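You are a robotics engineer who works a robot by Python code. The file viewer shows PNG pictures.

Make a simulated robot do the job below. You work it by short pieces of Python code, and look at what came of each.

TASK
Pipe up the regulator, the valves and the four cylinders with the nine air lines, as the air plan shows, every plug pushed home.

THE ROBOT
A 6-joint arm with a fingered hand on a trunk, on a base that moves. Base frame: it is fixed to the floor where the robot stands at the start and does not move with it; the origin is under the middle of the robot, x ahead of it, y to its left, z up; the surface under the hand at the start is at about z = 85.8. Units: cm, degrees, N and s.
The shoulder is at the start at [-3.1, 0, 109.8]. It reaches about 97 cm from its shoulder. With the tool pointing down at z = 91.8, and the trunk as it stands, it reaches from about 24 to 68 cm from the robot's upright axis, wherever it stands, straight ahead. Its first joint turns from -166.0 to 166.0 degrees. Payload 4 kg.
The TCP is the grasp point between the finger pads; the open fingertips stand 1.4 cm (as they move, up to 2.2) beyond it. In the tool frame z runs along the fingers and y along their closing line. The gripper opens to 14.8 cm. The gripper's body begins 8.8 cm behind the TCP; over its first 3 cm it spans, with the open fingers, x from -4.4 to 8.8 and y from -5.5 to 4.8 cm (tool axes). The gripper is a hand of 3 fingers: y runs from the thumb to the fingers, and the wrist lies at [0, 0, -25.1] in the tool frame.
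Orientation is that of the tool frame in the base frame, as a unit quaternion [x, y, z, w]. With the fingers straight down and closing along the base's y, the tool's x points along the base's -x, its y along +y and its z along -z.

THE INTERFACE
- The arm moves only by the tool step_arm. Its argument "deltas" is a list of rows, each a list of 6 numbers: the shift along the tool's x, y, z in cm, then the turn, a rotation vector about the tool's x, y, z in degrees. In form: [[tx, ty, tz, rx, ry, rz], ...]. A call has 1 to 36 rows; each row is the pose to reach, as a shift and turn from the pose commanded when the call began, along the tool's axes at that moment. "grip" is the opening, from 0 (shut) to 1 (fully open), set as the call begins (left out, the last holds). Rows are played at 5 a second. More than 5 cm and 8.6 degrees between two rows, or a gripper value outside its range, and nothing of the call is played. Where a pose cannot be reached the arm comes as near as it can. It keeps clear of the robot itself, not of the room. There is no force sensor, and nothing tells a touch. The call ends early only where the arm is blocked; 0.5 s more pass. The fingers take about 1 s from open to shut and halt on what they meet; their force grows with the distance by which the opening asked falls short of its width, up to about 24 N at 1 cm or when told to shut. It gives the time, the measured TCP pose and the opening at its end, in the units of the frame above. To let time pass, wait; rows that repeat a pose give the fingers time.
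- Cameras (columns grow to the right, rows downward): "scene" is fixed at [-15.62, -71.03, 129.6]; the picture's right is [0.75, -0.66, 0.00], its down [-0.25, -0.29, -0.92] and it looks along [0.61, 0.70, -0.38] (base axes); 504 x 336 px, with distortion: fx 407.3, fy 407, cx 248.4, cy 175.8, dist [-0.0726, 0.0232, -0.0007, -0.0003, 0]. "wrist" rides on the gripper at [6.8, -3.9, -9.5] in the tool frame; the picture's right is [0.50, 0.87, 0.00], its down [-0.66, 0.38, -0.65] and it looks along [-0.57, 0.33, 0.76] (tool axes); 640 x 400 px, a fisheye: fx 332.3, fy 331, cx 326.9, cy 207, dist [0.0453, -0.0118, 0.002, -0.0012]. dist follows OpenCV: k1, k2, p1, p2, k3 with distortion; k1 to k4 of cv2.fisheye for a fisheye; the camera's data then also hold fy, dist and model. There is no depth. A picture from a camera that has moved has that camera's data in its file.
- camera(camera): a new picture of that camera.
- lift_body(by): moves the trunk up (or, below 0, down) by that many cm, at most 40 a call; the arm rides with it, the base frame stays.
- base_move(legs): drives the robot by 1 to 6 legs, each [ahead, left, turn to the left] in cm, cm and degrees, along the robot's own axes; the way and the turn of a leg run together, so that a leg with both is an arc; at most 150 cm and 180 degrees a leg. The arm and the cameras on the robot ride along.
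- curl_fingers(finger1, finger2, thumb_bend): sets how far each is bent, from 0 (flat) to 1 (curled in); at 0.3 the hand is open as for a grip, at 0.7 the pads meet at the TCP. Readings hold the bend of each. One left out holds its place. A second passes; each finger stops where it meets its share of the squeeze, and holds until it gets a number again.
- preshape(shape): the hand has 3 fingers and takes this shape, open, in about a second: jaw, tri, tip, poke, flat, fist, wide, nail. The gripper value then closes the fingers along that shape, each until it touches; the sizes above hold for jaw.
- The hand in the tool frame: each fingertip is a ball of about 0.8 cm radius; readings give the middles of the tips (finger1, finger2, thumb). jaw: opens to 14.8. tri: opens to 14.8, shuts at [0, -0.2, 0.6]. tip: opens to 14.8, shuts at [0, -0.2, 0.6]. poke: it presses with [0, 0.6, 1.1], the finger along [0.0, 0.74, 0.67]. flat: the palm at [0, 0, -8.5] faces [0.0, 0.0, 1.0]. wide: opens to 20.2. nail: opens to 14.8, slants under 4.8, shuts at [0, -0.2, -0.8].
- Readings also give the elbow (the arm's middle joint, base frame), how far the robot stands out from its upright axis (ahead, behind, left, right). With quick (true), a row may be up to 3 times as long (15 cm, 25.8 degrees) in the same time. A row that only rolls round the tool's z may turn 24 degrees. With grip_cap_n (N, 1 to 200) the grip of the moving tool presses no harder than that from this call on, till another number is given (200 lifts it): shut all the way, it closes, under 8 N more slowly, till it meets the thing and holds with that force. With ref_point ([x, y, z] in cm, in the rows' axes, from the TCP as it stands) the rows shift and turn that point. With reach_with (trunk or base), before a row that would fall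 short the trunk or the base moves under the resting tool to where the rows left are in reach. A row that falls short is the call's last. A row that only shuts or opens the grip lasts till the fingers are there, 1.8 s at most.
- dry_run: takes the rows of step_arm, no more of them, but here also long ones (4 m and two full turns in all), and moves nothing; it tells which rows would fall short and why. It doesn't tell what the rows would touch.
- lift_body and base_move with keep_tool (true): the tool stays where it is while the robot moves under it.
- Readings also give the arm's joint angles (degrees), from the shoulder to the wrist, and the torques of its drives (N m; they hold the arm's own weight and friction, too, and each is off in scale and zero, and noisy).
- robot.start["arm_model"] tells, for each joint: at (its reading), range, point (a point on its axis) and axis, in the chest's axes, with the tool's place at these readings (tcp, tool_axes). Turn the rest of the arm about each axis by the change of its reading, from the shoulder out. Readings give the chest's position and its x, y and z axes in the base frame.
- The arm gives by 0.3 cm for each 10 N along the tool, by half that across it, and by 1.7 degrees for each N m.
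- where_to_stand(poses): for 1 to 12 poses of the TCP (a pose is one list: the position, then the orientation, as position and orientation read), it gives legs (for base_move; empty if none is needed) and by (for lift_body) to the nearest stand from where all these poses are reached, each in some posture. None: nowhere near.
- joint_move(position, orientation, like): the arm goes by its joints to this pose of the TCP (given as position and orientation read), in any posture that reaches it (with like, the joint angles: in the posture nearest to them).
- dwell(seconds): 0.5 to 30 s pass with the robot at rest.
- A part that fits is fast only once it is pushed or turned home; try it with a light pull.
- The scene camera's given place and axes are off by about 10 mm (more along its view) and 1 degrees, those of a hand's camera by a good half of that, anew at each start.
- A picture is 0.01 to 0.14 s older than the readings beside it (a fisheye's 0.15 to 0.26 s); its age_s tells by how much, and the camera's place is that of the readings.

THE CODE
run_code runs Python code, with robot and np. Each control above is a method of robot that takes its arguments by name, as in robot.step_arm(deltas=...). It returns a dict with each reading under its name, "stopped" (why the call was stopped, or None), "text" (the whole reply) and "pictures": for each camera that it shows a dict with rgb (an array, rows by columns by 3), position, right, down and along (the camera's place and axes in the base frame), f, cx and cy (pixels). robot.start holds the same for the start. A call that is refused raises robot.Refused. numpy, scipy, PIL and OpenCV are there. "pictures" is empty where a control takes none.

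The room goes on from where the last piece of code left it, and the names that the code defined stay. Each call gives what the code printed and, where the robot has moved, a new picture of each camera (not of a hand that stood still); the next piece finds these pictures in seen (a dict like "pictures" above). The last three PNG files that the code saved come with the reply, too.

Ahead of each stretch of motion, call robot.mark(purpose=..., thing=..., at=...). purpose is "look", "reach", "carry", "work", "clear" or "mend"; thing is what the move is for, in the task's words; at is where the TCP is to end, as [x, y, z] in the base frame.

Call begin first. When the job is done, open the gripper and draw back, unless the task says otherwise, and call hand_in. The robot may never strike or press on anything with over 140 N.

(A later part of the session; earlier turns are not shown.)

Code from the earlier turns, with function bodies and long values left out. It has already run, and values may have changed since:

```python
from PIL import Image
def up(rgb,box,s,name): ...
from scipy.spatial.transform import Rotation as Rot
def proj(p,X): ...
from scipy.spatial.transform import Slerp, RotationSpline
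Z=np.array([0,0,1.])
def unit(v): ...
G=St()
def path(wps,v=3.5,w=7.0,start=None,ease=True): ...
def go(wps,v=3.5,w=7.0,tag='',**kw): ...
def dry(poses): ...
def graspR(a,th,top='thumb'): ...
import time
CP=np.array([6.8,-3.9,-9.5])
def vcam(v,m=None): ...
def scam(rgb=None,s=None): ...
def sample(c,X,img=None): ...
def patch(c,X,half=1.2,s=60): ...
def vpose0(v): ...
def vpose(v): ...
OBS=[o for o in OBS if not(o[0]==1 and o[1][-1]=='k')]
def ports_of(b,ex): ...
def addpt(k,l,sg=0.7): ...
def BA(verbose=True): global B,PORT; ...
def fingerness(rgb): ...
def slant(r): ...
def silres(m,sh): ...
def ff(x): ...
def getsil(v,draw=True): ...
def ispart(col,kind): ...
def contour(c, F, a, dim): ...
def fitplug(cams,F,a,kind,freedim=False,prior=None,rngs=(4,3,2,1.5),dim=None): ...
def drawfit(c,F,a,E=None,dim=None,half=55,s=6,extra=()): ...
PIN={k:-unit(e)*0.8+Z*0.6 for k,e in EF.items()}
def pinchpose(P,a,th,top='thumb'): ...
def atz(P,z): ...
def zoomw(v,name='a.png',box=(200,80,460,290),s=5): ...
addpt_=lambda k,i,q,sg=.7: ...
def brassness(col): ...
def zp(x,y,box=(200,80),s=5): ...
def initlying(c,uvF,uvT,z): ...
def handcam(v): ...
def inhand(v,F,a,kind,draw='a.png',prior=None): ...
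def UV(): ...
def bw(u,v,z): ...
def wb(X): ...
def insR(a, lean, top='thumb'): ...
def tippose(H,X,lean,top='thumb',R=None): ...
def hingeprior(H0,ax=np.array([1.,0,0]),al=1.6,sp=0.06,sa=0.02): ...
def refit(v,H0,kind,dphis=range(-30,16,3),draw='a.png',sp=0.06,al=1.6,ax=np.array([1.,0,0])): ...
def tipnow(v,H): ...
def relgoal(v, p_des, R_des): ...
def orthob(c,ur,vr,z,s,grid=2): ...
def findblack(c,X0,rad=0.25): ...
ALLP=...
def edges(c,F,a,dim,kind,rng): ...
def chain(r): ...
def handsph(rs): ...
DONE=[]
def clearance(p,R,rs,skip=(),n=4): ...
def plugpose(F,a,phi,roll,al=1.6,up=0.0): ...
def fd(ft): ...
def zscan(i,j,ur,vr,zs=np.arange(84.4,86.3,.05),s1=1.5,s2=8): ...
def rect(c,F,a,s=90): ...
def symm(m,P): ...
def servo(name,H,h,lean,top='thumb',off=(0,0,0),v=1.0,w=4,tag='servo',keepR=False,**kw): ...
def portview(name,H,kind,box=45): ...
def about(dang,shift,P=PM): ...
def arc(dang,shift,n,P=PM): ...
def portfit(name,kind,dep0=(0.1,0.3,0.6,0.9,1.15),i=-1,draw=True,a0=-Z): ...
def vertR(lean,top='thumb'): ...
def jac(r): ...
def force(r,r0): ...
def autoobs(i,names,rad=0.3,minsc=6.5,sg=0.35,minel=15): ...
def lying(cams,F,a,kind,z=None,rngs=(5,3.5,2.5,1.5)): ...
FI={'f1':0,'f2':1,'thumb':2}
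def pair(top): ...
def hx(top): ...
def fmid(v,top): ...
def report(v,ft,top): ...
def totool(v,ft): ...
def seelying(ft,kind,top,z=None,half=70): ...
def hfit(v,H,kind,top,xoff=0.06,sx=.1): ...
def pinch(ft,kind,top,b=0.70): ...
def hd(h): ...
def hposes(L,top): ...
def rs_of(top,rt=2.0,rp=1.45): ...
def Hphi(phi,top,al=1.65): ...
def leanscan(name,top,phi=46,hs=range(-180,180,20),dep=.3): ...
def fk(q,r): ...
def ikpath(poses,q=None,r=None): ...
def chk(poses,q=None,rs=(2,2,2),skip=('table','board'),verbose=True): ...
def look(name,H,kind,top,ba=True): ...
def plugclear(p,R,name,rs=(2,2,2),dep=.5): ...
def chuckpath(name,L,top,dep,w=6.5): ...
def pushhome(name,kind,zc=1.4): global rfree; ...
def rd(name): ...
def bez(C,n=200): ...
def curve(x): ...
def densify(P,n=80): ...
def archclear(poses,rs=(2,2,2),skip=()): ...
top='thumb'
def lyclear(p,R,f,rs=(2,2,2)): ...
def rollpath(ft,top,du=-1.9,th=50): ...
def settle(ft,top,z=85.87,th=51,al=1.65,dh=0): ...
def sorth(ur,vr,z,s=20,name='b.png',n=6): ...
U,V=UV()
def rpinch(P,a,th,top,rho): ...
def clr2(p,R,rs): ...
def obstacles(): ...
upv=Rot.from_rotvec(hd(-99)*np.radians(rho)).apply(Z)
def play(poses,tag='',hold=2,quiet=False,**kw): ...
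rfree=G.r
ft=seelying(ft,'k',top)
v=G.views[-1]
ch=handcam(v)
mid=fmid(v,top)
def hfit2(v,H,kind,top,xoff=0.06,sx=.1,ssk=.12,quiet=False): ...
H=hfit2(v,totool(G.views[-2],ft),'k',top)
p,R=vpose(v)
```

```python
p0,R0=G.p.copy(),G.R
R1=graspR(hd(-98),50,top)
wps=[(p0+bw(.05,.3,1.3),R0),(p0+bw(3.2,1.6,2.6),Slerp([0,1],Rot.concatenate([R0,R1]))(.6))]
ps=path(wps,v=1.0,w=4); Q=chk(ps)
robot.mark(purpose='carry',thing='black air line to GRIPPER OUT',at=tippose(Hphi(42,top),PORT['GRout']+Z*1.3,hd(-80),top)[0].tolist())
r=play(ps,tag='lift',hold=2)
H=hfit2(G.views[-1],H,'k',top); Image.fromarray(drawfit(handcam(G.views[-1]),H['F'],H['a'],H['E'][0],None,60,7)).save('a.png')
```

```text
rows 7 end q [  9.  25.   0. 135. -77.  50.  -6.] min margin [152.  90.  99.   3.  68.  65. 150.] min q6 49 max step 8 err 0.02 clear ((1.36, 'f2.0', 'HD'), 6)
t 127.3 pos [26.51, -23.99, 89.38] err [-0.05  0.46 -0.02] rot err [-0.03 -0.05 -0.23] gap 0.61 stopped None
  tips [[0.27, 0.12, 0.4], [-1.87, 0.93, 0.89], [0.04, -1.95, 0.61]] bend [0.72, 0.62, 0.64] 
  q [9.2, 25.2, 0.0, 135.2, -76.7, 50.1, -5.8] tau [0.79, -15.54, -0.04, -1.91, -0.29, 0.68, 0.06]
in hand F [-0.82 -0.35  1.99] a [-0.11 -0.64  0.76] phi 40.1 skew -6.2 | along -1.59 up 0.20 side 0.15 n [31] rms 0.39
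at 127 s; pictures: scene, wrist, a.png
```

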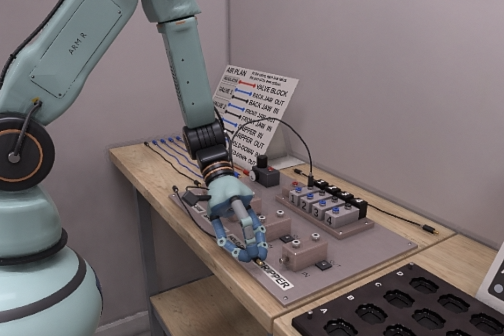

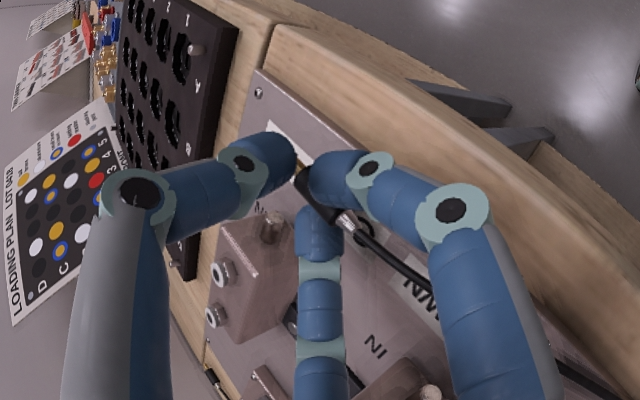

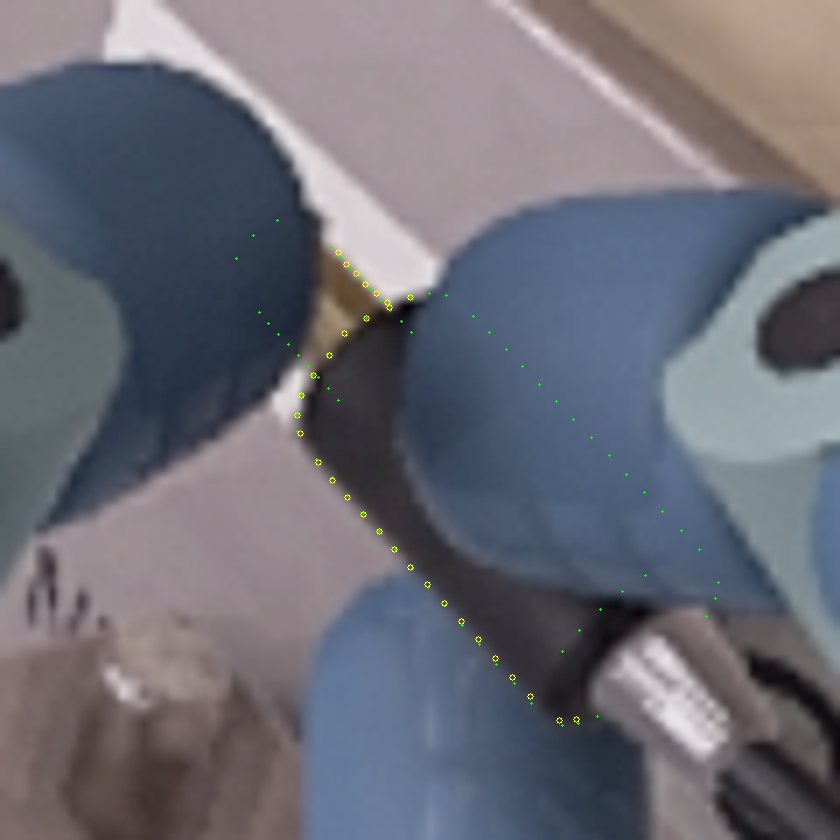

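```python
G.p=G.p+np.array([-.15,.28,-.02])
time.sleep(1.0)
rr=robot.camera(camera='wrist'); print(rr['text'][:400])
v2=dict(G.views[-1],w=rr['pictures']['wrist'])
if 'fingertips' in rr: v2['tips']=np.array(rr['fingertips'])
H2=hfit2(v2,H,'k',top)
d=np.abs(v2['w']['rgb'].astype(int)-G.views[-1]['w']['rgb']).mean(-1); print(d[130:260,280:400].mean(),d[:100,:100].mean())
for vv in G.views[-12:]: print(vv['tag'],np.linalg.norm(vv['tips'][0]-vv['tips'][1]).round(2),vv['r']['bend'],vv['tips'].tolist())
```

```text
taken
in hand F [-0.85 -0.34  2.02] a [-0.12 -0.63  0.77] phi 39.2 skew -6.7 | along -1.60 up 0.20 side 0.14 n [30] rms 0.36
6.292799145299146 8.574766666666667
hover K4 3.43 [0.64, 0.64, 0.64] [[1.72, 0.99, 0.62], [-1.71, 1.03, 0.57], [0.04, -1.95, 0.61]]
roll 3.43 [0.64, 0.64, 0.64] [[1.72, 0.99, 0.62], [-1.71, 1.03, 0.57], [0.04, -1.95, 0.61]]
settle 3.51 [0.64, 0.64, 0.64] [[1.81, 0.83, 0.61], [-1.7, 0.92, 0.47], [0.04, -1.95, 0.61]]
pinch 2.43 [0.66, 0.66, 0.64] [[1.25, 0.61, 0.76], [-1.18, 0.62, 0.65], [0.04, -1.95, 0.61]]
carry 2.48 [0.66, 0.66, 0.64] [[1.28, 0.88, 0.8], [-1.18, 0.62, 0.65], [0.04, -1.95, 0.61]]
carry 1.83 [0.68, 0.68, 0.64] [[0.86, 0.76, 0.7], [-0.96, 0.62, 0.62], [0.04, -1.95, 0.61]]
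pre 3.47 [0.64, 0.64, 0.64] [[1.74, 0.93, 0.62], [-1.73, 1.0, 0.64], [0.04, -1.95, 0.61]]
pre 3.47 [0.64, 0.64, 0.64] [[1.74, 0.93, 0.62], [-1.73, 1.0, 0.64], [0.04, -1.95, 0.61]]
d 3.47 [0.64, 0.64, 0.64] [[1.74, 0.93, 0.62], [-1.73, 1.0, 0.64], [0.04, -1.95, 0.61]]
d 3.47 [0.64, 0.64, 0.64] [[1.74, 0.93, 0.62], [-1.73, 0.94, 0.49], [0.04, -1.95, 0.61]]
pinch 2.51 [0.71, 0.63, 0.64] [[0.51, 0.2, 0.53], [-1.91, 0.69, 0.99], [0.04, -1.95, 0.61]]
lift 2.34 [0.72, 0.62, 0.64] [[0.27, 0.12, 0.4], [-1.87, 0.93, 0.89], [0.04, -1.95, 0.61]]
at 127 s; pictures: none, as the robot has not moved
```

```python
def pposes(L,H,top):
    out=[]
    for u,v,z,h,th in L:
        R=graspR(hd(h),th,top); out.append((bw(u,v,z)-R.apply(H['F']-H['a']*1.65),R))
    return out
print(wb(G.p+G.R.apply(H['F']-H['a']*1.65)))
wps=pposes([(31.5,-17,93,-96,50),(31.3,-11,102,-95,52),(31,-4,113,-95,55),(31,1,121,-95,58),(31,0,124,-95,58)],H,top)
ps=path(wps,v=2.8,w=6); Q=chk(ps,rs=rs_of(top)); print(archclear(ps)); print(dry(ps))
print([round(float(np.linalg.norm(p+R.apply(H['F']-H['a']*1.65)-bw(32.6,20.4,85.7))),1) for p,R in ps])
```

```text
[ 30.78 -19.68  88.45]
rows 17 end q [-25.  -2.   0. 104. -47. 110. -49.] min margin [138.  82.  99.  12.  91.   5. 123.] min q6 51 max step 9 err 0.00 clear ((1.67, 'f2.0', 'HD'), 0)
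[(4.0, 'wrist', 'K1', 0)]
every row is in reach
fingertips at the last pose, as now bent (base frame): [[29.8, -5.0, 124.7], [31.9, -5.6, 123.7], [29.7, -6.3, 126.4]]
[39.6, 38.6, 37.7, 36.9, 36.1, 35.6, 35.3, 35.3, 35.4, 35.7, 36.3, 36.9, 37.5, 38.3, 39.8, 42.2, 43.4]
at 127 s; pictures: scene, wrist
```

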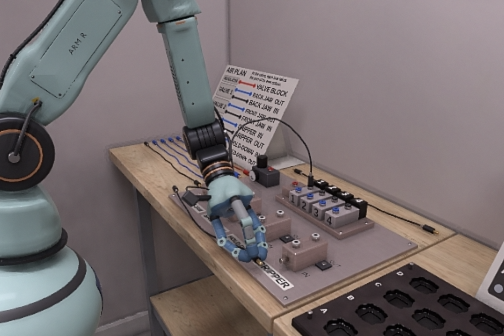

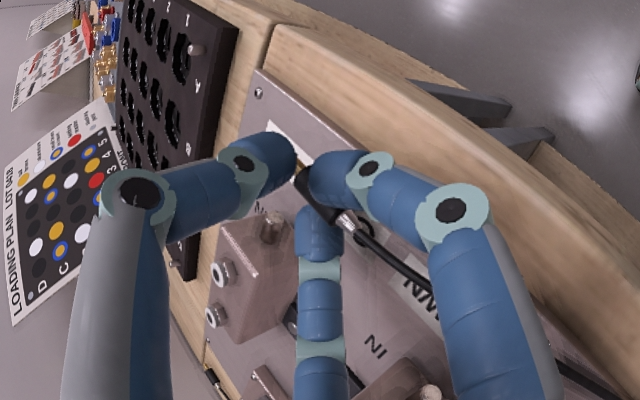

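```python
wps=pposes([(31.5,-18,93,-95,50),(31.3,-13.5,103,-92,50),(31,-6,113.5,-88,50),(31,0,121,-85,50),(31,-.5,123.3,-85,50)],H,top)
ps=path(wps,v=2.6,w=6); Q=chk(ps,rs=rs_of(top))
print([round(float(np.linalg.norm(p+R.apply(H['F']-H['a']*1.65)-bw(32.6,20.4,85.7))),1) for p,R in ps])
r=play(ps,tag='high',hold=3)
H=hfit2(G.views[-1],H,'k',top); cs=sorth((24,44),(-4,32),86.3,26); up(cs['rgb'],(100,20,340,260),4.5,'c.png')
```

```text
rows 17 end q [-25.  -9.   0. 109. -46. 100. -56.] min margin [139.  75.  99.  12.  90.  15. 116.] min q6 51 max step 10 err 0.00 clear ((1.83, 'f2.0', 'HD'), 0)
[39.9, 39.3, 38.9, 38.5, 38.3, 38.2, 38.1, 38.0, 37.9, 37.9, 38.1, 38.5, 38.6, 38.9, 39.8, 41.9, 43.0]
t 131.4 pos [29.92, -5.56, 124.34] err [ 0.06 -0.1   0.03] rot err [ 0.06  0.23 -0.13] gap 0.6 stopped None
  tips [[0.24, 0.06, 0.29], [-1.87, 0.93, 0.89], [0.04, -1.95, 0.61]] bend [0.72, 0.62, 0.64] 
  q [-24.8, -9.2, 0.0, 108.6, -46.0, 100.3, -56.9] tau [-0.31, -7.66, -0.01, -6.61, -0.77, 0.42, 0.04]
in hand F [-0.83 -0.51  1.78] a [-0.13 -0.75  0.64] phi 49.5 skew -7.7 | along -1.53 up 0.25 side 0.19 n [25] rms 0.49
at 133 s; pictures: scene, wrist, b.png, c.png
```

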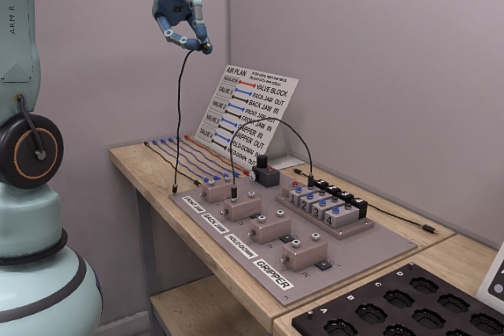

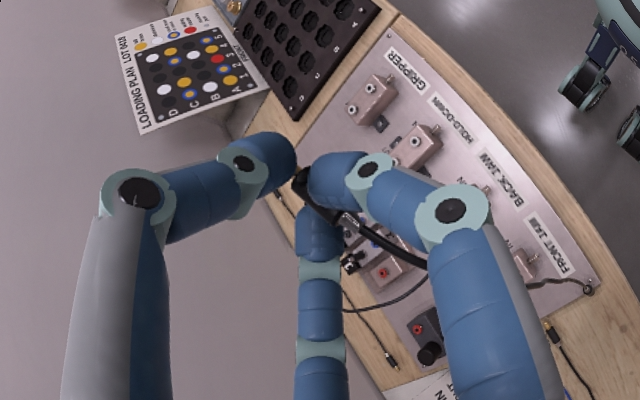

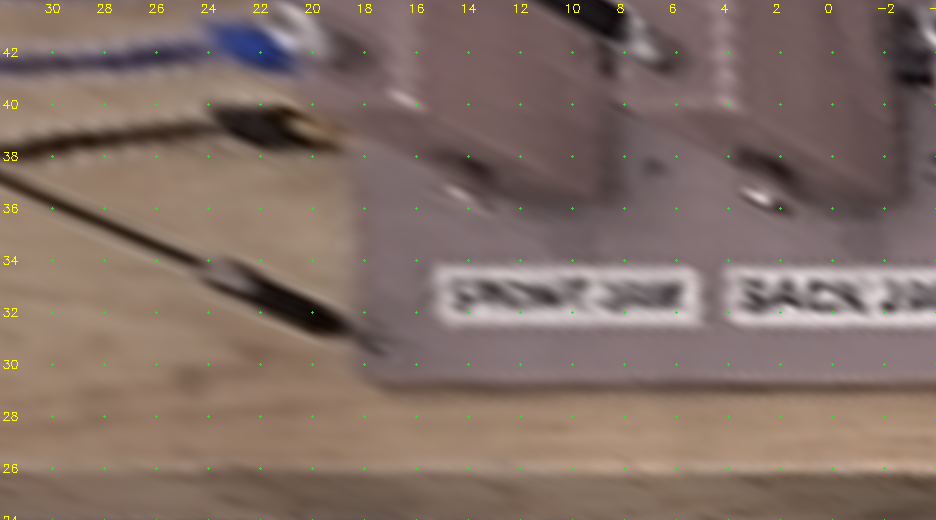

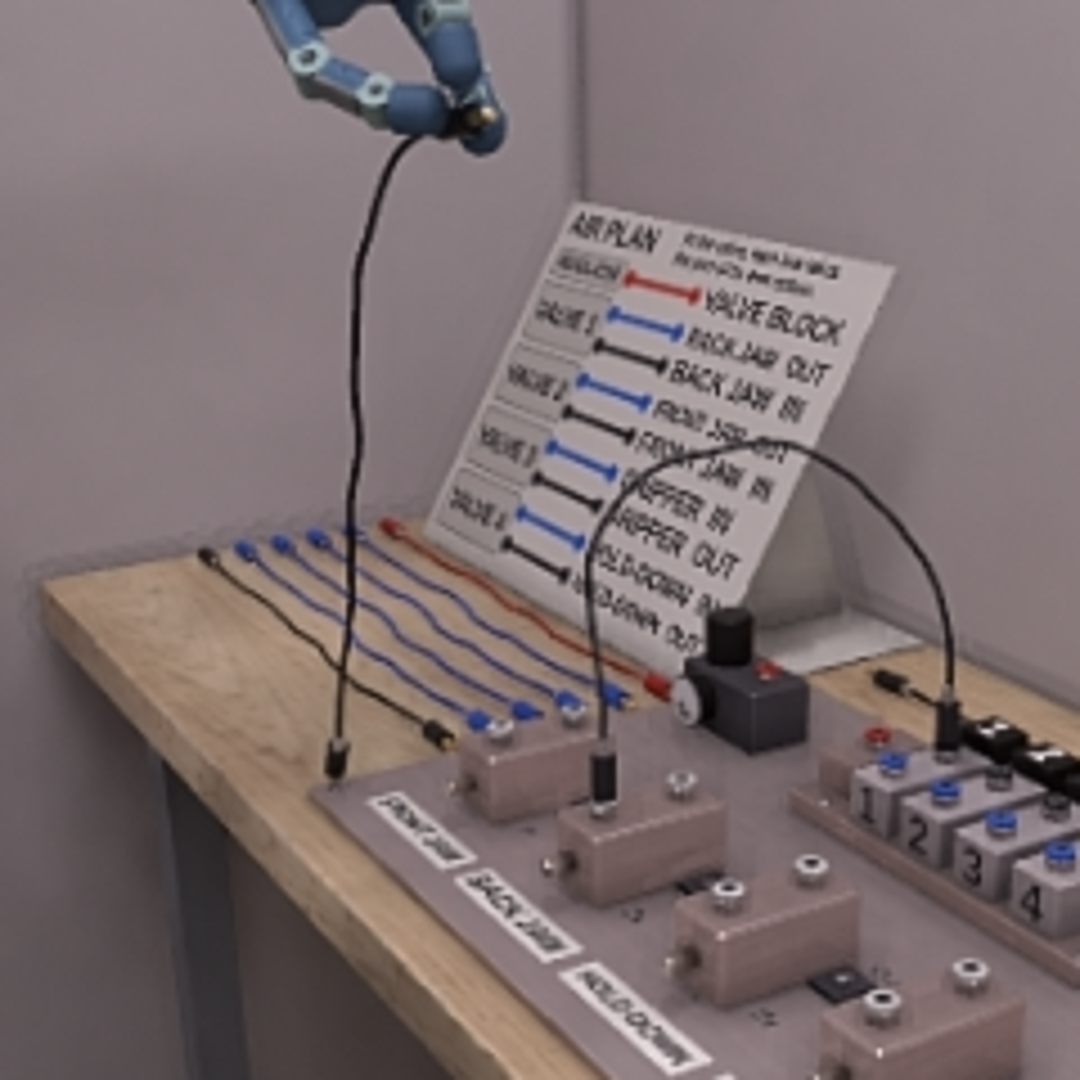

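```python
v=G.views[-1]; i=len(G.views)-1; t=autoobs(i,[k for k in ALLP if k not in DONE],.35,minel=15); print([o[1] for o in OBS if o[0]==i]); BA(False); U,V=UV()
cw=vcam(v); cs=scam(cs['rgb'])
up(v['w']['rgb'],(520,240,640,340),9,'a.png'); up(cs['rgb'],(155,170,205,210),20,'b.png')
for q in [(31,19.5,85.3),(31,18,86)]: print(proj(cw,bw(*q)),proj(cs,bw(*q)))
```

```text
['HDin', 'HDout', 'GRin', 'GRout', 'reg', 'vb']
[593.19 287.96] [172.12 195.3 ]
[587.98 280.82] [174.17 194.89]
at 133 s; pictures: a.png, b.png
```

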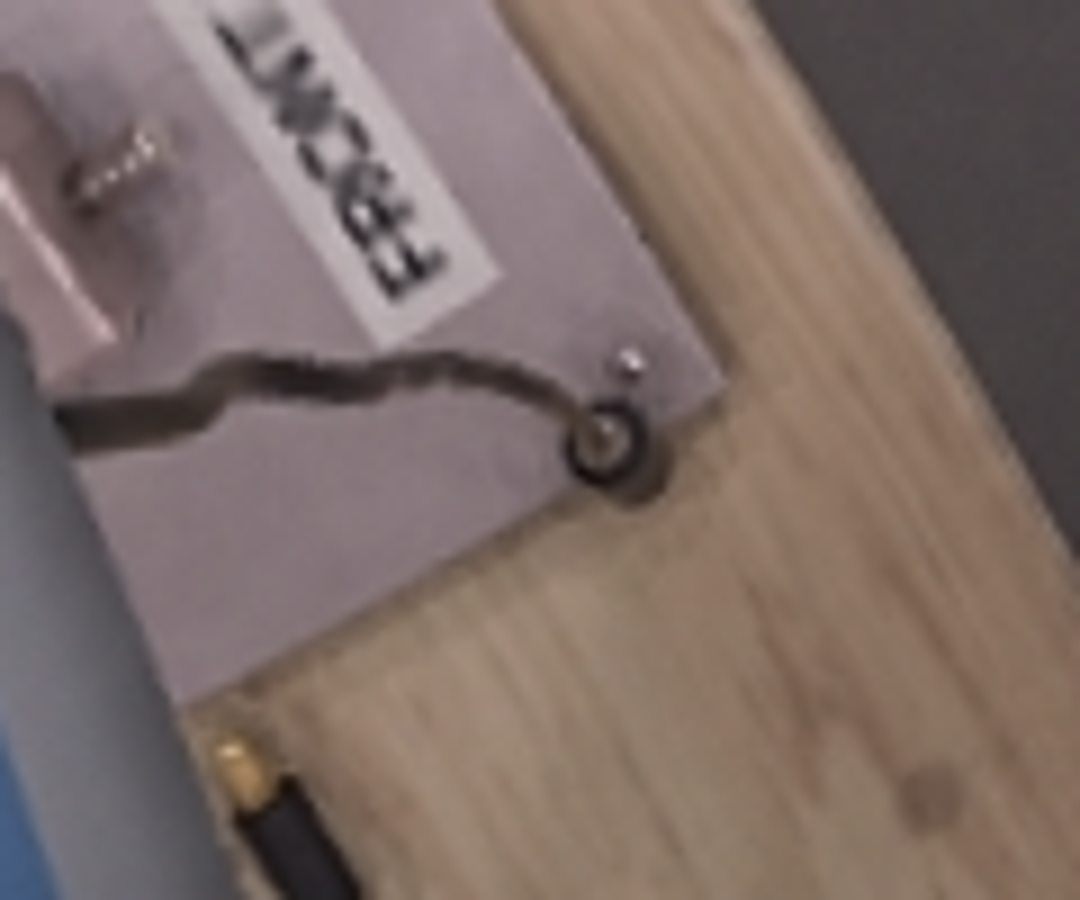

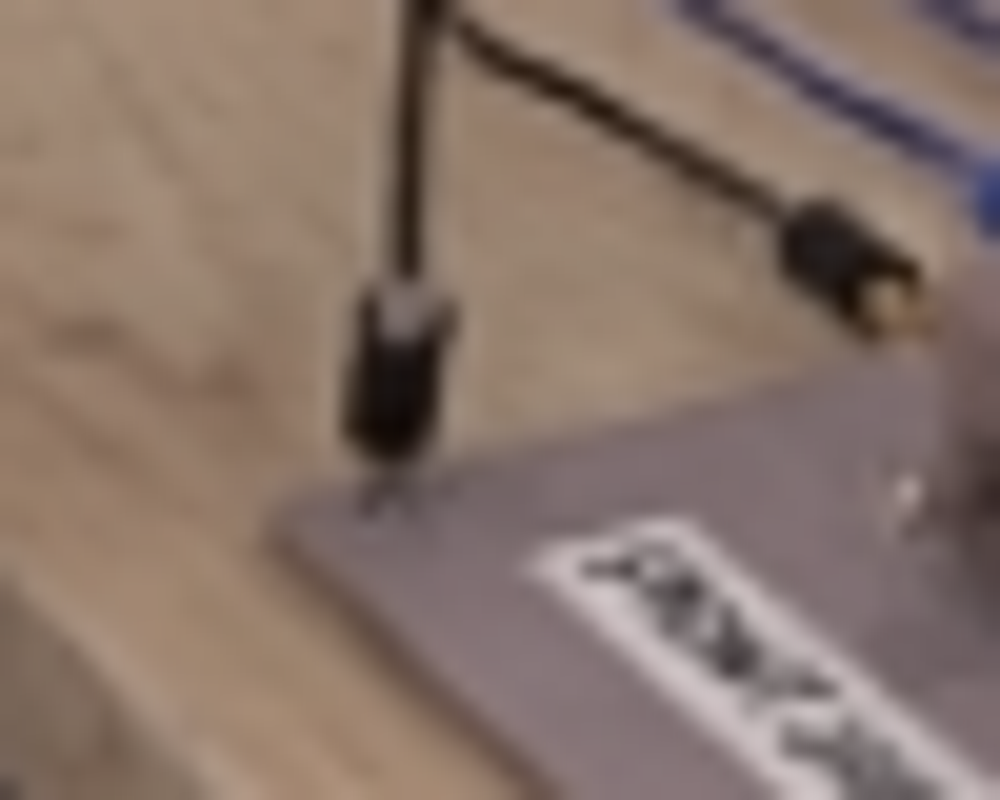

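```python
pc=wb(G.p+G.R.apply(H['F']-H['a']*1.65)); print(pc)
ps=path([(G.p+bw(.5,.3,1.6),G.R),(G.p+bw(.6,-2.8,1.2),G.R)],v=1.0)
r=play(ps,tag='high',hold=4)
def seetail(box=(150,150,230,230)):
    global cw,cs
    v=G.views[-1]; cw=vcam(v); cs=scam(np.mean([robot.camera(camera='scene')['pictures']['scene']['rgb'] for _ in range(5)],0).astype(np.uint8))
    Image.fromarray(orthob(cw,(26,42),(-2,24),85.9,36,grid=1)).save('a.png'); Image.fromarray(orthob(cs,(26,42),(-2,24),85.9,36,grid=1)).save('b.png'); up(cs['rgb'],box,11,'c.png')
seetail(); H=hfit2(G.views[-1],H,'k',top)
```

```text
[ 30.96  -0.47 123.29]
t 134.8 pos [30.11, -8.6, 125.59] err [ 0.13 -0.27  0.08] rot err [-0.09  0.23 -0.13] gap 0.56 stopped None
  tips [[0.13, 0.13, 0.29], [-1.87, 0.93, 0.89], [0.04, -1.95, 0.61]] bend [0.73, 0.62, 0.64] 
  q [-20.0, -10.9, 0.0, 108.3, -47.5, 98.2, -61.8] tau [-0.02, -8.09, -0.13, -7.02, -0.82, 0.37, 0.04]
in hand F [-0.91 -0.67  1.6 ] a [-0.17 -0.88  0.44] phi 63.7 skew -9.9 | along -1.51 up 0.38 side 0.22 n [29] rms 0.38
at 135 s; pictures: scene, wrist, a.png, b.png, c.png
```

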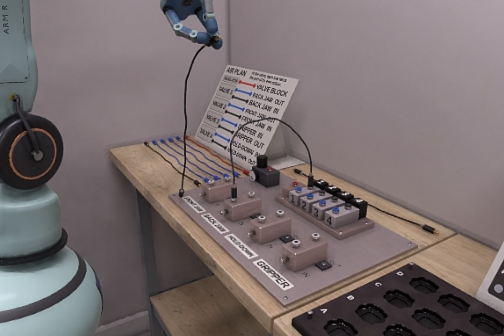

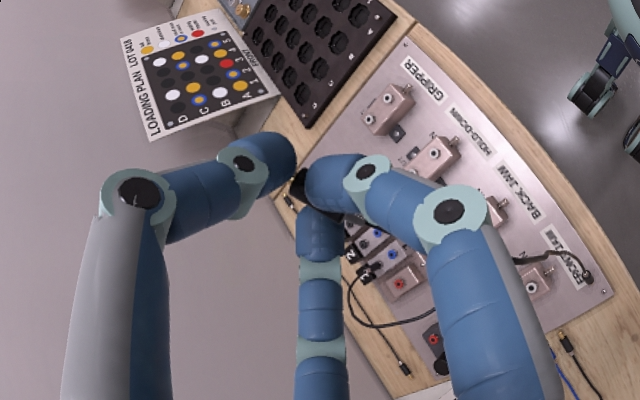

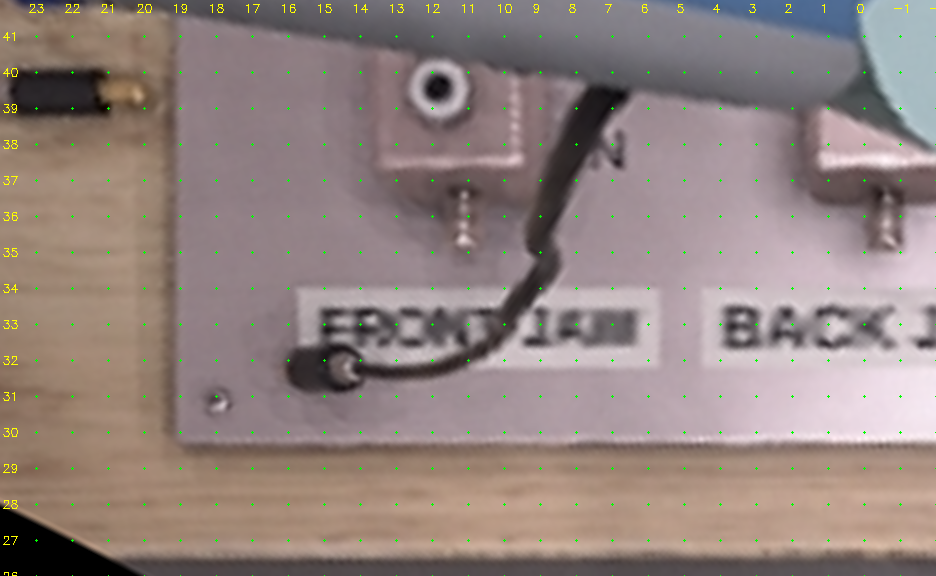

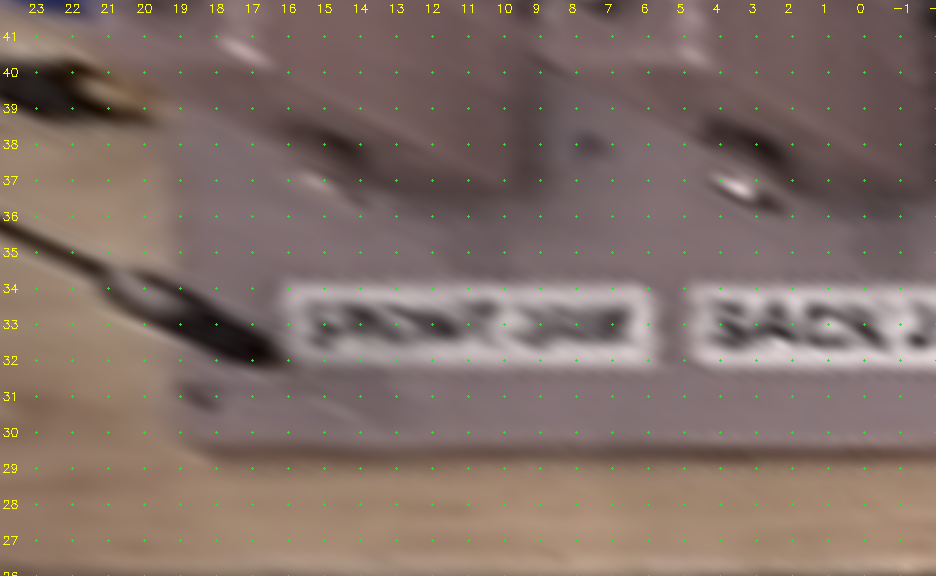

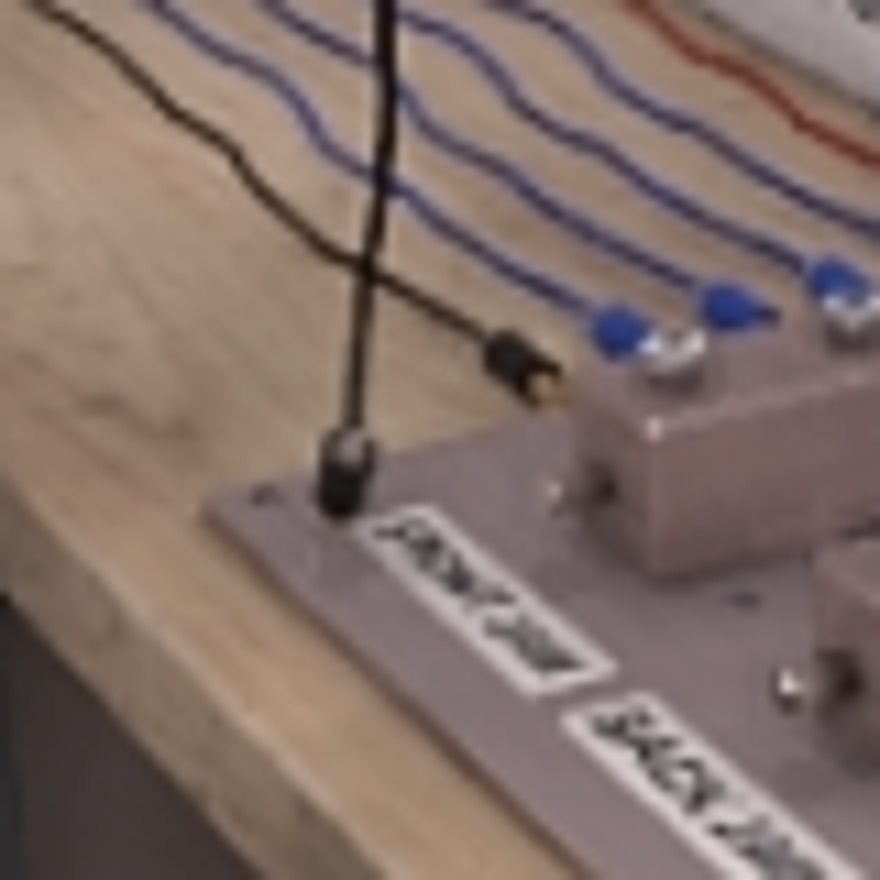

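```python
for u,vv in [(31,-26.8),(31.8,-27.5),(32.3,-28),(31.5,-21.3),(33,-28.3)]:
    for h,rho in [(-90,0),(-80,0),(-70,0),(-90,8),(-80,8)]:
        p,R=rpinch(bw(u,vv,86.62),hd(h),50,'thumb',rho)
        print(u,vv,h,rho,clearance(p,R,(2,2,2),('table','board'),1),clr2(p,R,(2,2,2)),ikpath([(p,R)])[0].round(0)[[3,5]])
```

```text
31 -26.8 -90 0 [(-1.42, 'f2.1', 'GRrod')] -0.18 f2.2 |  0.62 f1.2 [134.  46.]
31 -26.8 -80 0 [(-1.04, 'f2.1', 'GRrod')] -0.18 f2.2 |  0.62 f1.2 [139.  45.]
31 -26.8 -70 0 [(-0.3, 'f2.1', 'GRrod')] -0.18 f2.2 |  0.62 f1.2 [144.  47.]
31 -26.8 -90 8 [(-0.87, 'f2.1', 'GRrod')] -0.28 f1.2 |  0.32 f1.1 [138.  46.]
31 -26.8 -80 8 [(-0.85, 'f2.1', 'GRrod')] -0.28 f1.2 |  0.32 f1.1 [143.  47.]
31.8 -27.5 -90 0 [(-1.2, 'f2.0', 'GR')] -0.18 f1.2 |  0.62 f1.2 [132.  45.]
31.8 -27.5 -80 0 [(-1.41, 'f2.1', 'GRrod')] -0.18 f1.2 |  0.62 f1.2 [138.  45.]
31.8 -27.5 -70 0 [(-1.16, 'f2.1', 'GRrod')] -0.18 f1.2 |  0.62 f1.2 [143.  46.]
31.8 -27.5 -90 8 [(-0.93, 'f2.0', 'GR')] -0.44 f1.2 |  0.32 f1.1 [136.  45.]
31.8 -27.5 -80 8 [(-0.87, 'f2.1', 'GRrod')] -0.44 f1.2 |  0.32 f1.1 [141.  46.]
32.3 -28 -90 0 [(-1.7, 'f2.0', 'GR')] -0.18 f1.2 |  0.62 f1.2 [131.  45.]
32.3 -28 -80 0 [(-1.13, 'f2.0', 'GRrod')] -0.18 f1.2 |  0.62 f1.2 [137.  44.]
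32.3 -28 -70 0 [(-1.41, 'f2.1', 'GRrod')] -0.18 f1.2 |  0.62 f1.2 [142.  45.]
32.3 -28 -90 8 [(-1.43, 'f2.0', 'GR')] -0.45 f1.2 |  0.32 f1.1 [135.  45.]
32.3 -28 -80 8 [(-0.77, 'f2.1', 'GRrod')] -0.45 f1.2 |  0.32 f1.1 [140.  45.]
31.5 -21.3 -90 0 [(0.56, 'f2.0', 'HD')] -0.18 f1.2 |  0.62 f1.2 [134.  48.]
31.5 -21.3 -80 0 [(1.12, 'f2.0', 'HD')] -0.18 f1.2 |  0.62 f1.2 [140.  47.]
31.5 -21.3 -70 0 [(1.31, 'th.2', 'GRrod')] -0.18 f1.2 |  0.62 f1.2 [145.  48.]
31.5 -21.3 -90 8 [(0.79, 'f2.2', 'GRrod')] -0.42 f1.2 |  0.32 f1.1 [138.  48.]
31.5 -21.3 -80 8 [(1.04, 'f2.2', 'GRrod')] -0.42 f1.2 |  0.32 f1.1 [144.  48.]
33 -28.3 -90 0 [(-2.19, 'f2.0', 'GR')] -0.18 f1.2 |  0.62 f1.2 [130.  45.]
33 -28.3 -80 0 [(-1.54, 'f2.0', 'GR')] -0.18 f1.2 |  0.62 f1.2 [135.  44.]
33 -28.3 -70 0 [(-1.13, 'f2.0', 'GRrod')] -0.18 f1.2 |  0.62 f1.2 [140.  45.]
33 -28.3 -90 8 [(-2.06, 'f2.0', 'GR')] -0.48 f1.1 |  0.32 f1.1 [134.  45.]
33 -28.3 -80 8 [(-1.27, 'f2.0', 'GR')] -0.47 f1.1 |  0.32 f1.1 [139.  45.]
at 135 s; pictures: none, as the robot has not moved
```

```python
wps=hposes([(30.9,-7,124.4,-85,50),(31.6,-12.3,118,-85,50),(32.8,-19,111,-85,50),(33.6,-24,102,-85,50),(32.8,-23.7,94,-84,50),(31.5,-21.7,89.3,-83,50),(31.3,-21.4,87.3,-83,50)],top)
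print(wb(G.p+G.R.apply(PIN[top])))
ps=path(wps[:1],v=1.3)+path(wps[1:],v=2.6,start=wps[0]); Q=chk(ps,rs=(2,2,2)); print(archclear(ps))
robot.mark(purpose='mend',thing='lay the black air line down to pinch its plug anew',at=wps[-1][0].tolist())
r=play(ps,tag='lay',hold=3)
H=hfit2(G.views[-1],H,'k',top); cs=sorth((24,44),(-28,22),86.3,24); up(cs['rgb'],(140,130,340,300),6,'c.png')
```

```text
[ 30.94  -3.19 124.51]
rows 22 end q [ 13.  26.   0. 139. -95.  47.  -8.] min margin [145.  70.  99.   8.  69.  18. 107.] min q6 46 max step 7 err 0.01 clear ((0.75, 'f2.2', 'GRrod'), 20)
[(6.0, 'wrist', 'K1', 21)]
t 140.4 pos [27.48, -26.44, 88.41] err [ 0.16 -0.09  0.11] rot err [-0.05  0.22  0.04] gap 0.51 stopped None
  tips [[0.13, 0.0, 0.19], [-1.79, 0.99, 0.9], [0.04, -1.95, 0.61]] bend [0.74, 0.62, 0.64] 
  q [12.7, 26.1, 0.0, 138.7, -94.3, 47.2, -8.6] tau [0.9, -15.75, -0.09, -1.65, -0.11, 0.64, -0.02]
in hand F [-1.08 -0.56  1.66] a [-0.34 -0.82  0.47] phi 60.2 skew -20.1 | along -1.47 up 0.45 side 0.25 n [20] rms 0.82
at 140 s; pictures: scene, wrist, b.png, c.png
```

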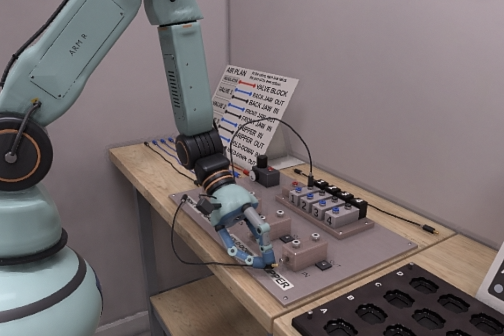

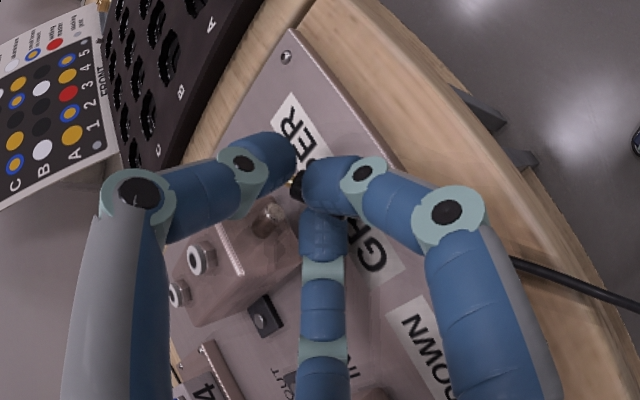

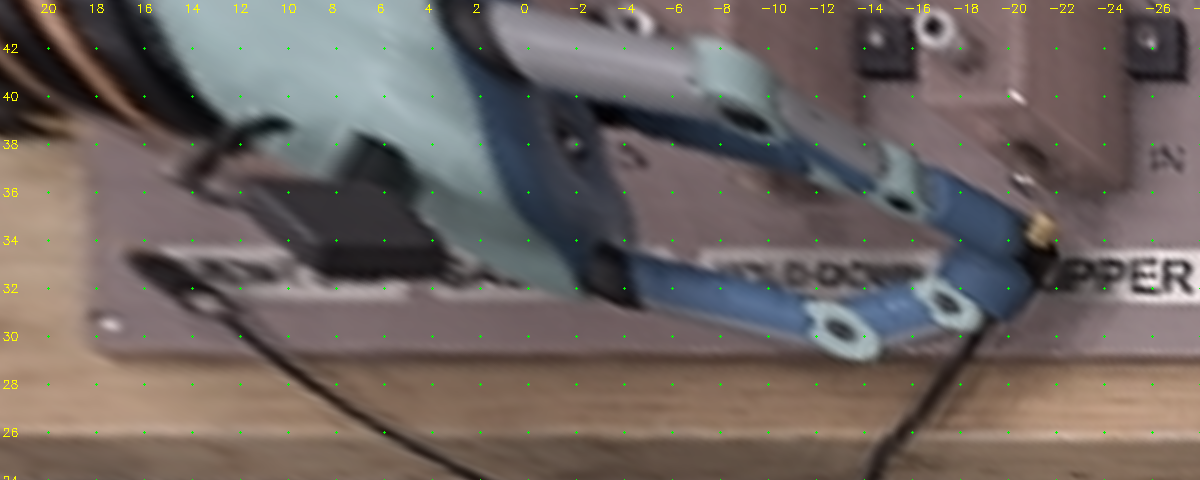

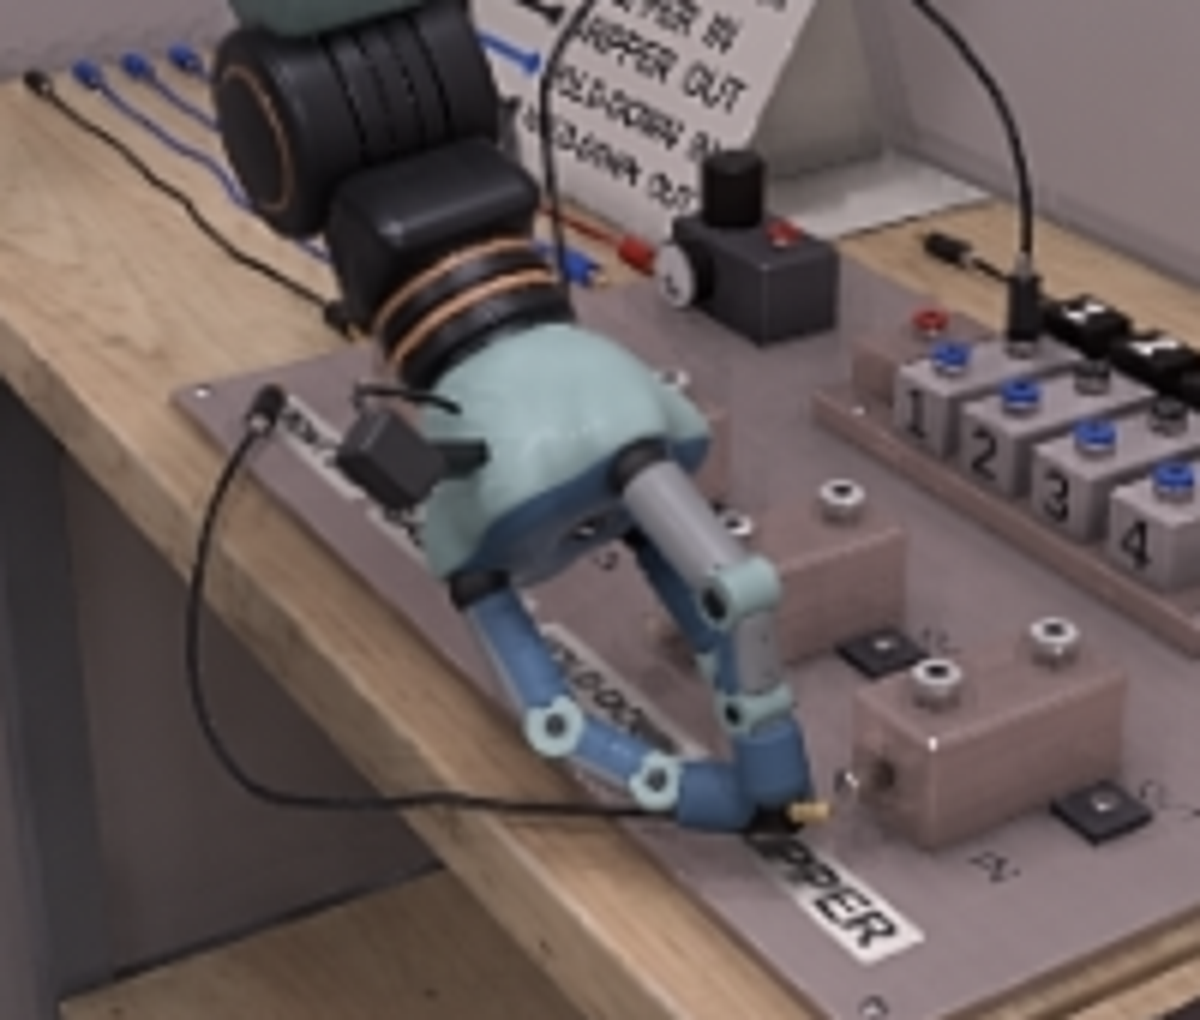

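```python
v=G.views[-1]; p,R=vpose(v); print(wb(p+R.apply(H['F']-H['a']*1.5)),wb(R.apply(H['a'])),[wb(p+R.apply(t)) for t in v['tips']])
p1,R1=hposes([(31.55,-21.4,86.95,-79,51)],top)[0]; print(clearance(p1,R1,(2,2,2),n=3),ikpath([(p1,R1)]).round(0))
r=go([(p1,R1)],v=.4,w=3,tag='down',hold=1,quiet=True)
r=play([(G.p,G.R)],tag='open',grip=0.165,hold=4)
Fp=bw(32.8,-22.8,86.43); ft=seelying(dict(F=Fp,a=hd(-60)),'k',top,z=86.43); zoomw(G.views[-1],'b.png')
```

```text
[ 32.04 -21.69  87.21] [ 0.45 -0.83  0.32] [array([ 31.33, -21.61,  88.21]), array([ 33.22, -21.28,  86.99]), array([ 31.61, -23.16,  89.44])]
[(0.14, 'f1.2', 'board'), (0.93, 'f2.2', 'GRrod'), (0.94, 'f1.2', 'table')] [[  13.   27.    0.  141. -101.   48.   -4.    0.]]
t 143.7 pos [27.75, -26.36, 88.08] err [0.18 0.01 0.13] rot err [-0.08  0.13 -0.12] gap 1.93 stopped None
  tips [[1.86, 1.06, 0.73], [-1.39, 0.79, 0.66], [0.04, -1.95, 0.61]] bend [0.62, 0.65, 0.63] 
  q [12.6, 27.0, 0.0, 140.3, -100.5, 48.3, -4.9] tau [0.78, -14.17, 0.1, -0.56, 0.27, 0.09, 0.01]
lying [ 32.55 -23.27  86.43] heading -60.7 phi 38.5 skew -18.4 | along -2.23 up 0.44 side 0.06 n [49] rms 0.74
at 144 s; pictures: scene, wrist, a.png, b.png
```

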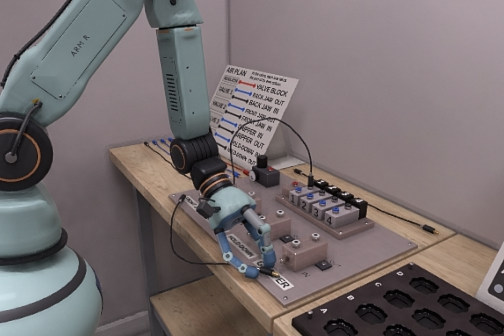

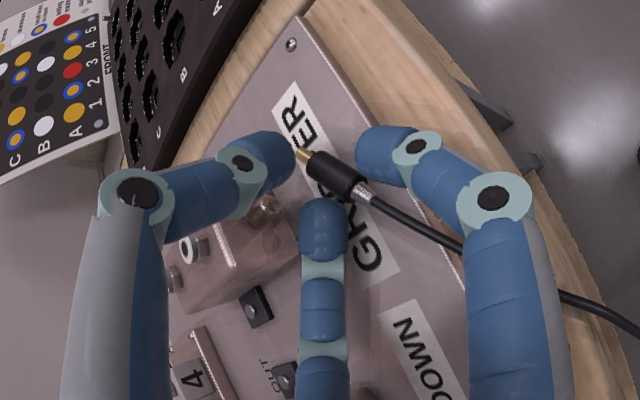

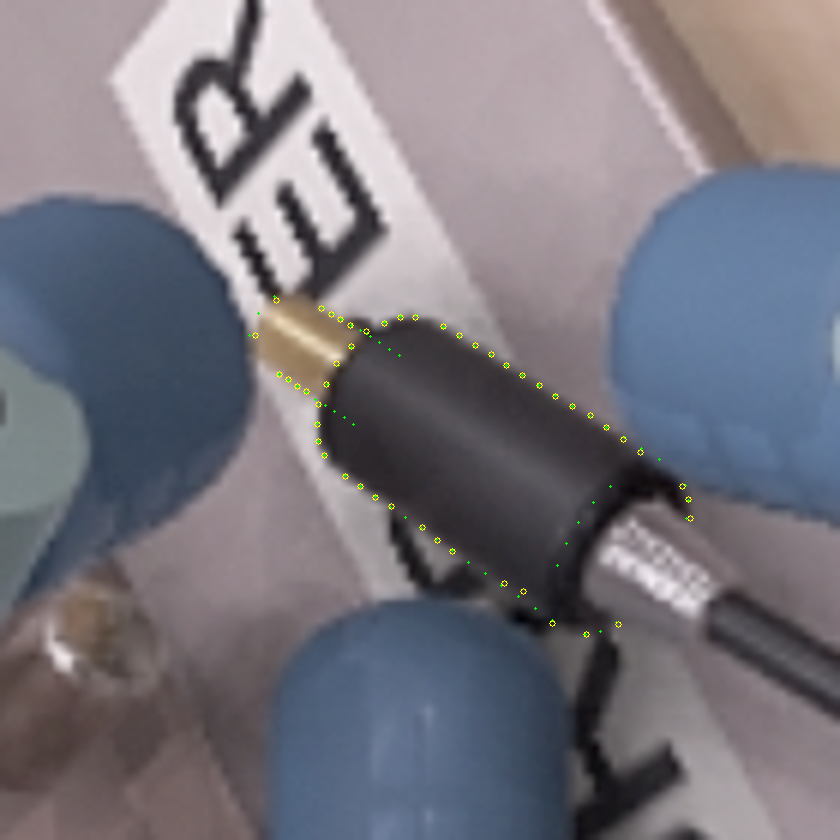

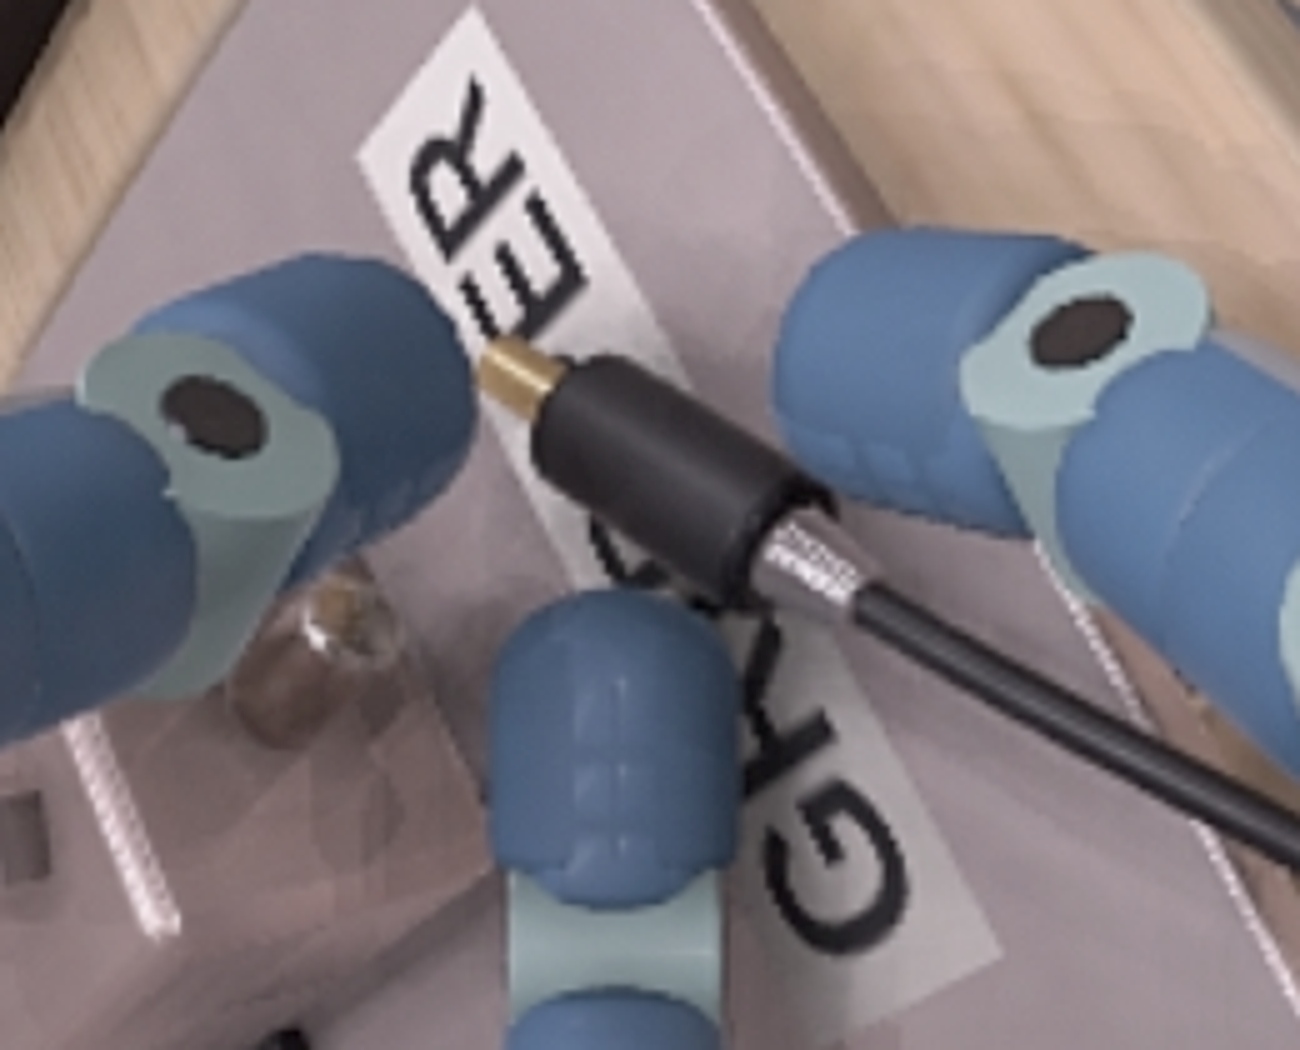

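```python
Pp=ft['F']-ft['a']*1.65; print(wb(Pp))
for h in (-74,-71,-68,-65):
    for th,rho in ((51,0),(53,0),(51,-3)):
        p,R=rpinch(atz(Pp,86.62),hd(h),th,'thumb',rho)
        print(h,th,rho,clearance(p,R,(2.2,2.2,2.2),('table','board'),1),clr2(p,R,(2,2,2)),ikpath([(p,R)])[0].round(1)[[3,5]])
```

```text
[ 31.75 -21.84  86.45]
-74 51 0 [(0.82, 'f2.2', 'GRrod')] -0.19 f1.2 |  0.61 f1.2 [142.9  48.6]
-74 53 0 [(0.82, 'f2.2', 'GRrod')] -0.19 f1.2 |  0.61 f1.2 [142.9  51.2]
-74 51 -3 [(0.88, 'f2.2', 'GRrod')] -0.28 f2.2 |  0.52 f2.2 [141.4  48.4]
-71 51 0 [(0.9, 'f2.2', 'GRrod')] -0.19 f1.2 |  0.61 f1.2 [144.5  49.1]
-71 53 0 [(0.9, 'f2.2', 'GRrod')] -0.19 f1.2 |  0.61 f1.2 [144.6  51.8]
-71 51 -3 [(0.96, 'f2.2', 'GRrod')] -0.28 f2.2 |  0.52 f2.2 [143.1  48.7]
-68 51 0 [(0.99, 'f2.2', 'GRrod')] -0.19 f1.2 |  0.61 f1.2 [146.   49.7]
-68 53 0 [(0.99, 'f2.2', 'GRrod')] -0.19 f1.2 |  0.61 f1.2 [146.2  52.6]
-68 51 -3 [(0.97, 'th.2', 'GRrod')] -0.28 f2.2 |  0.52 f2.2 [144.7  49.2]
-65 51 0 [(0.99, 'th.2', 'GRrod')] -0.19 f1.2 |  0.61 f1.2 [147.5  50.6]
-65 53 0 [(1.04, 'th.2', 'GRrod')] -0.19 f1.2 |  0.61 f1.2 [147.7  53.6]
-65 51 -3 [(0.88, 'th.2', 'GRrod')] -0.28 f2.2 |  0.52 f2.2 [146.2  49.9]
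at 144 s; pictures: none, as the robot has not moved
```

```python
p,R=rpinch(atz(Pp,86.78),hd(-70),52,'thumb',0); e=np.array(G.r['position'])-G.p; rfree=G.r
r=go([(p-e*.6,R)],v=.4,w=3.5,tag='settle',grip=0.185,hold=3); print(force(G.r,rfree))
ft=seelying(ft,'k',top,z=86.43); zoomw(G.views[-1],'b.png')
```

```text
t 145.5 pos [27.48, -26.6, 87.7] err [-0.1   0.22 -0.  ] rot err [-0.08  0.36 -0.29] gap 2.59 stopped None
  tips [[2.01, 0.96, 0.59], [-1.84, 1.05, 0.63], [0.02, -2.09, 0.56]] bend [0.62, 0.63, 0.63] 
  q [14.6, 27.5, 0.0, 145.1, -116.0, 50.5, 2.0] tau [0.8, -12.55, -0.19, -0.72, -0.19, -0.46, 0.04]
[-2.28  1.36  4.71]
lying [ 32.47 -23.32  86.4 ] heading -60.9 phi 37.5 skew -9.3 | along -1.93 up 0.13 side -0.05 n [48] rms 0.91
at 145 s; pictures: scene, wrist, a.png, b.png
```

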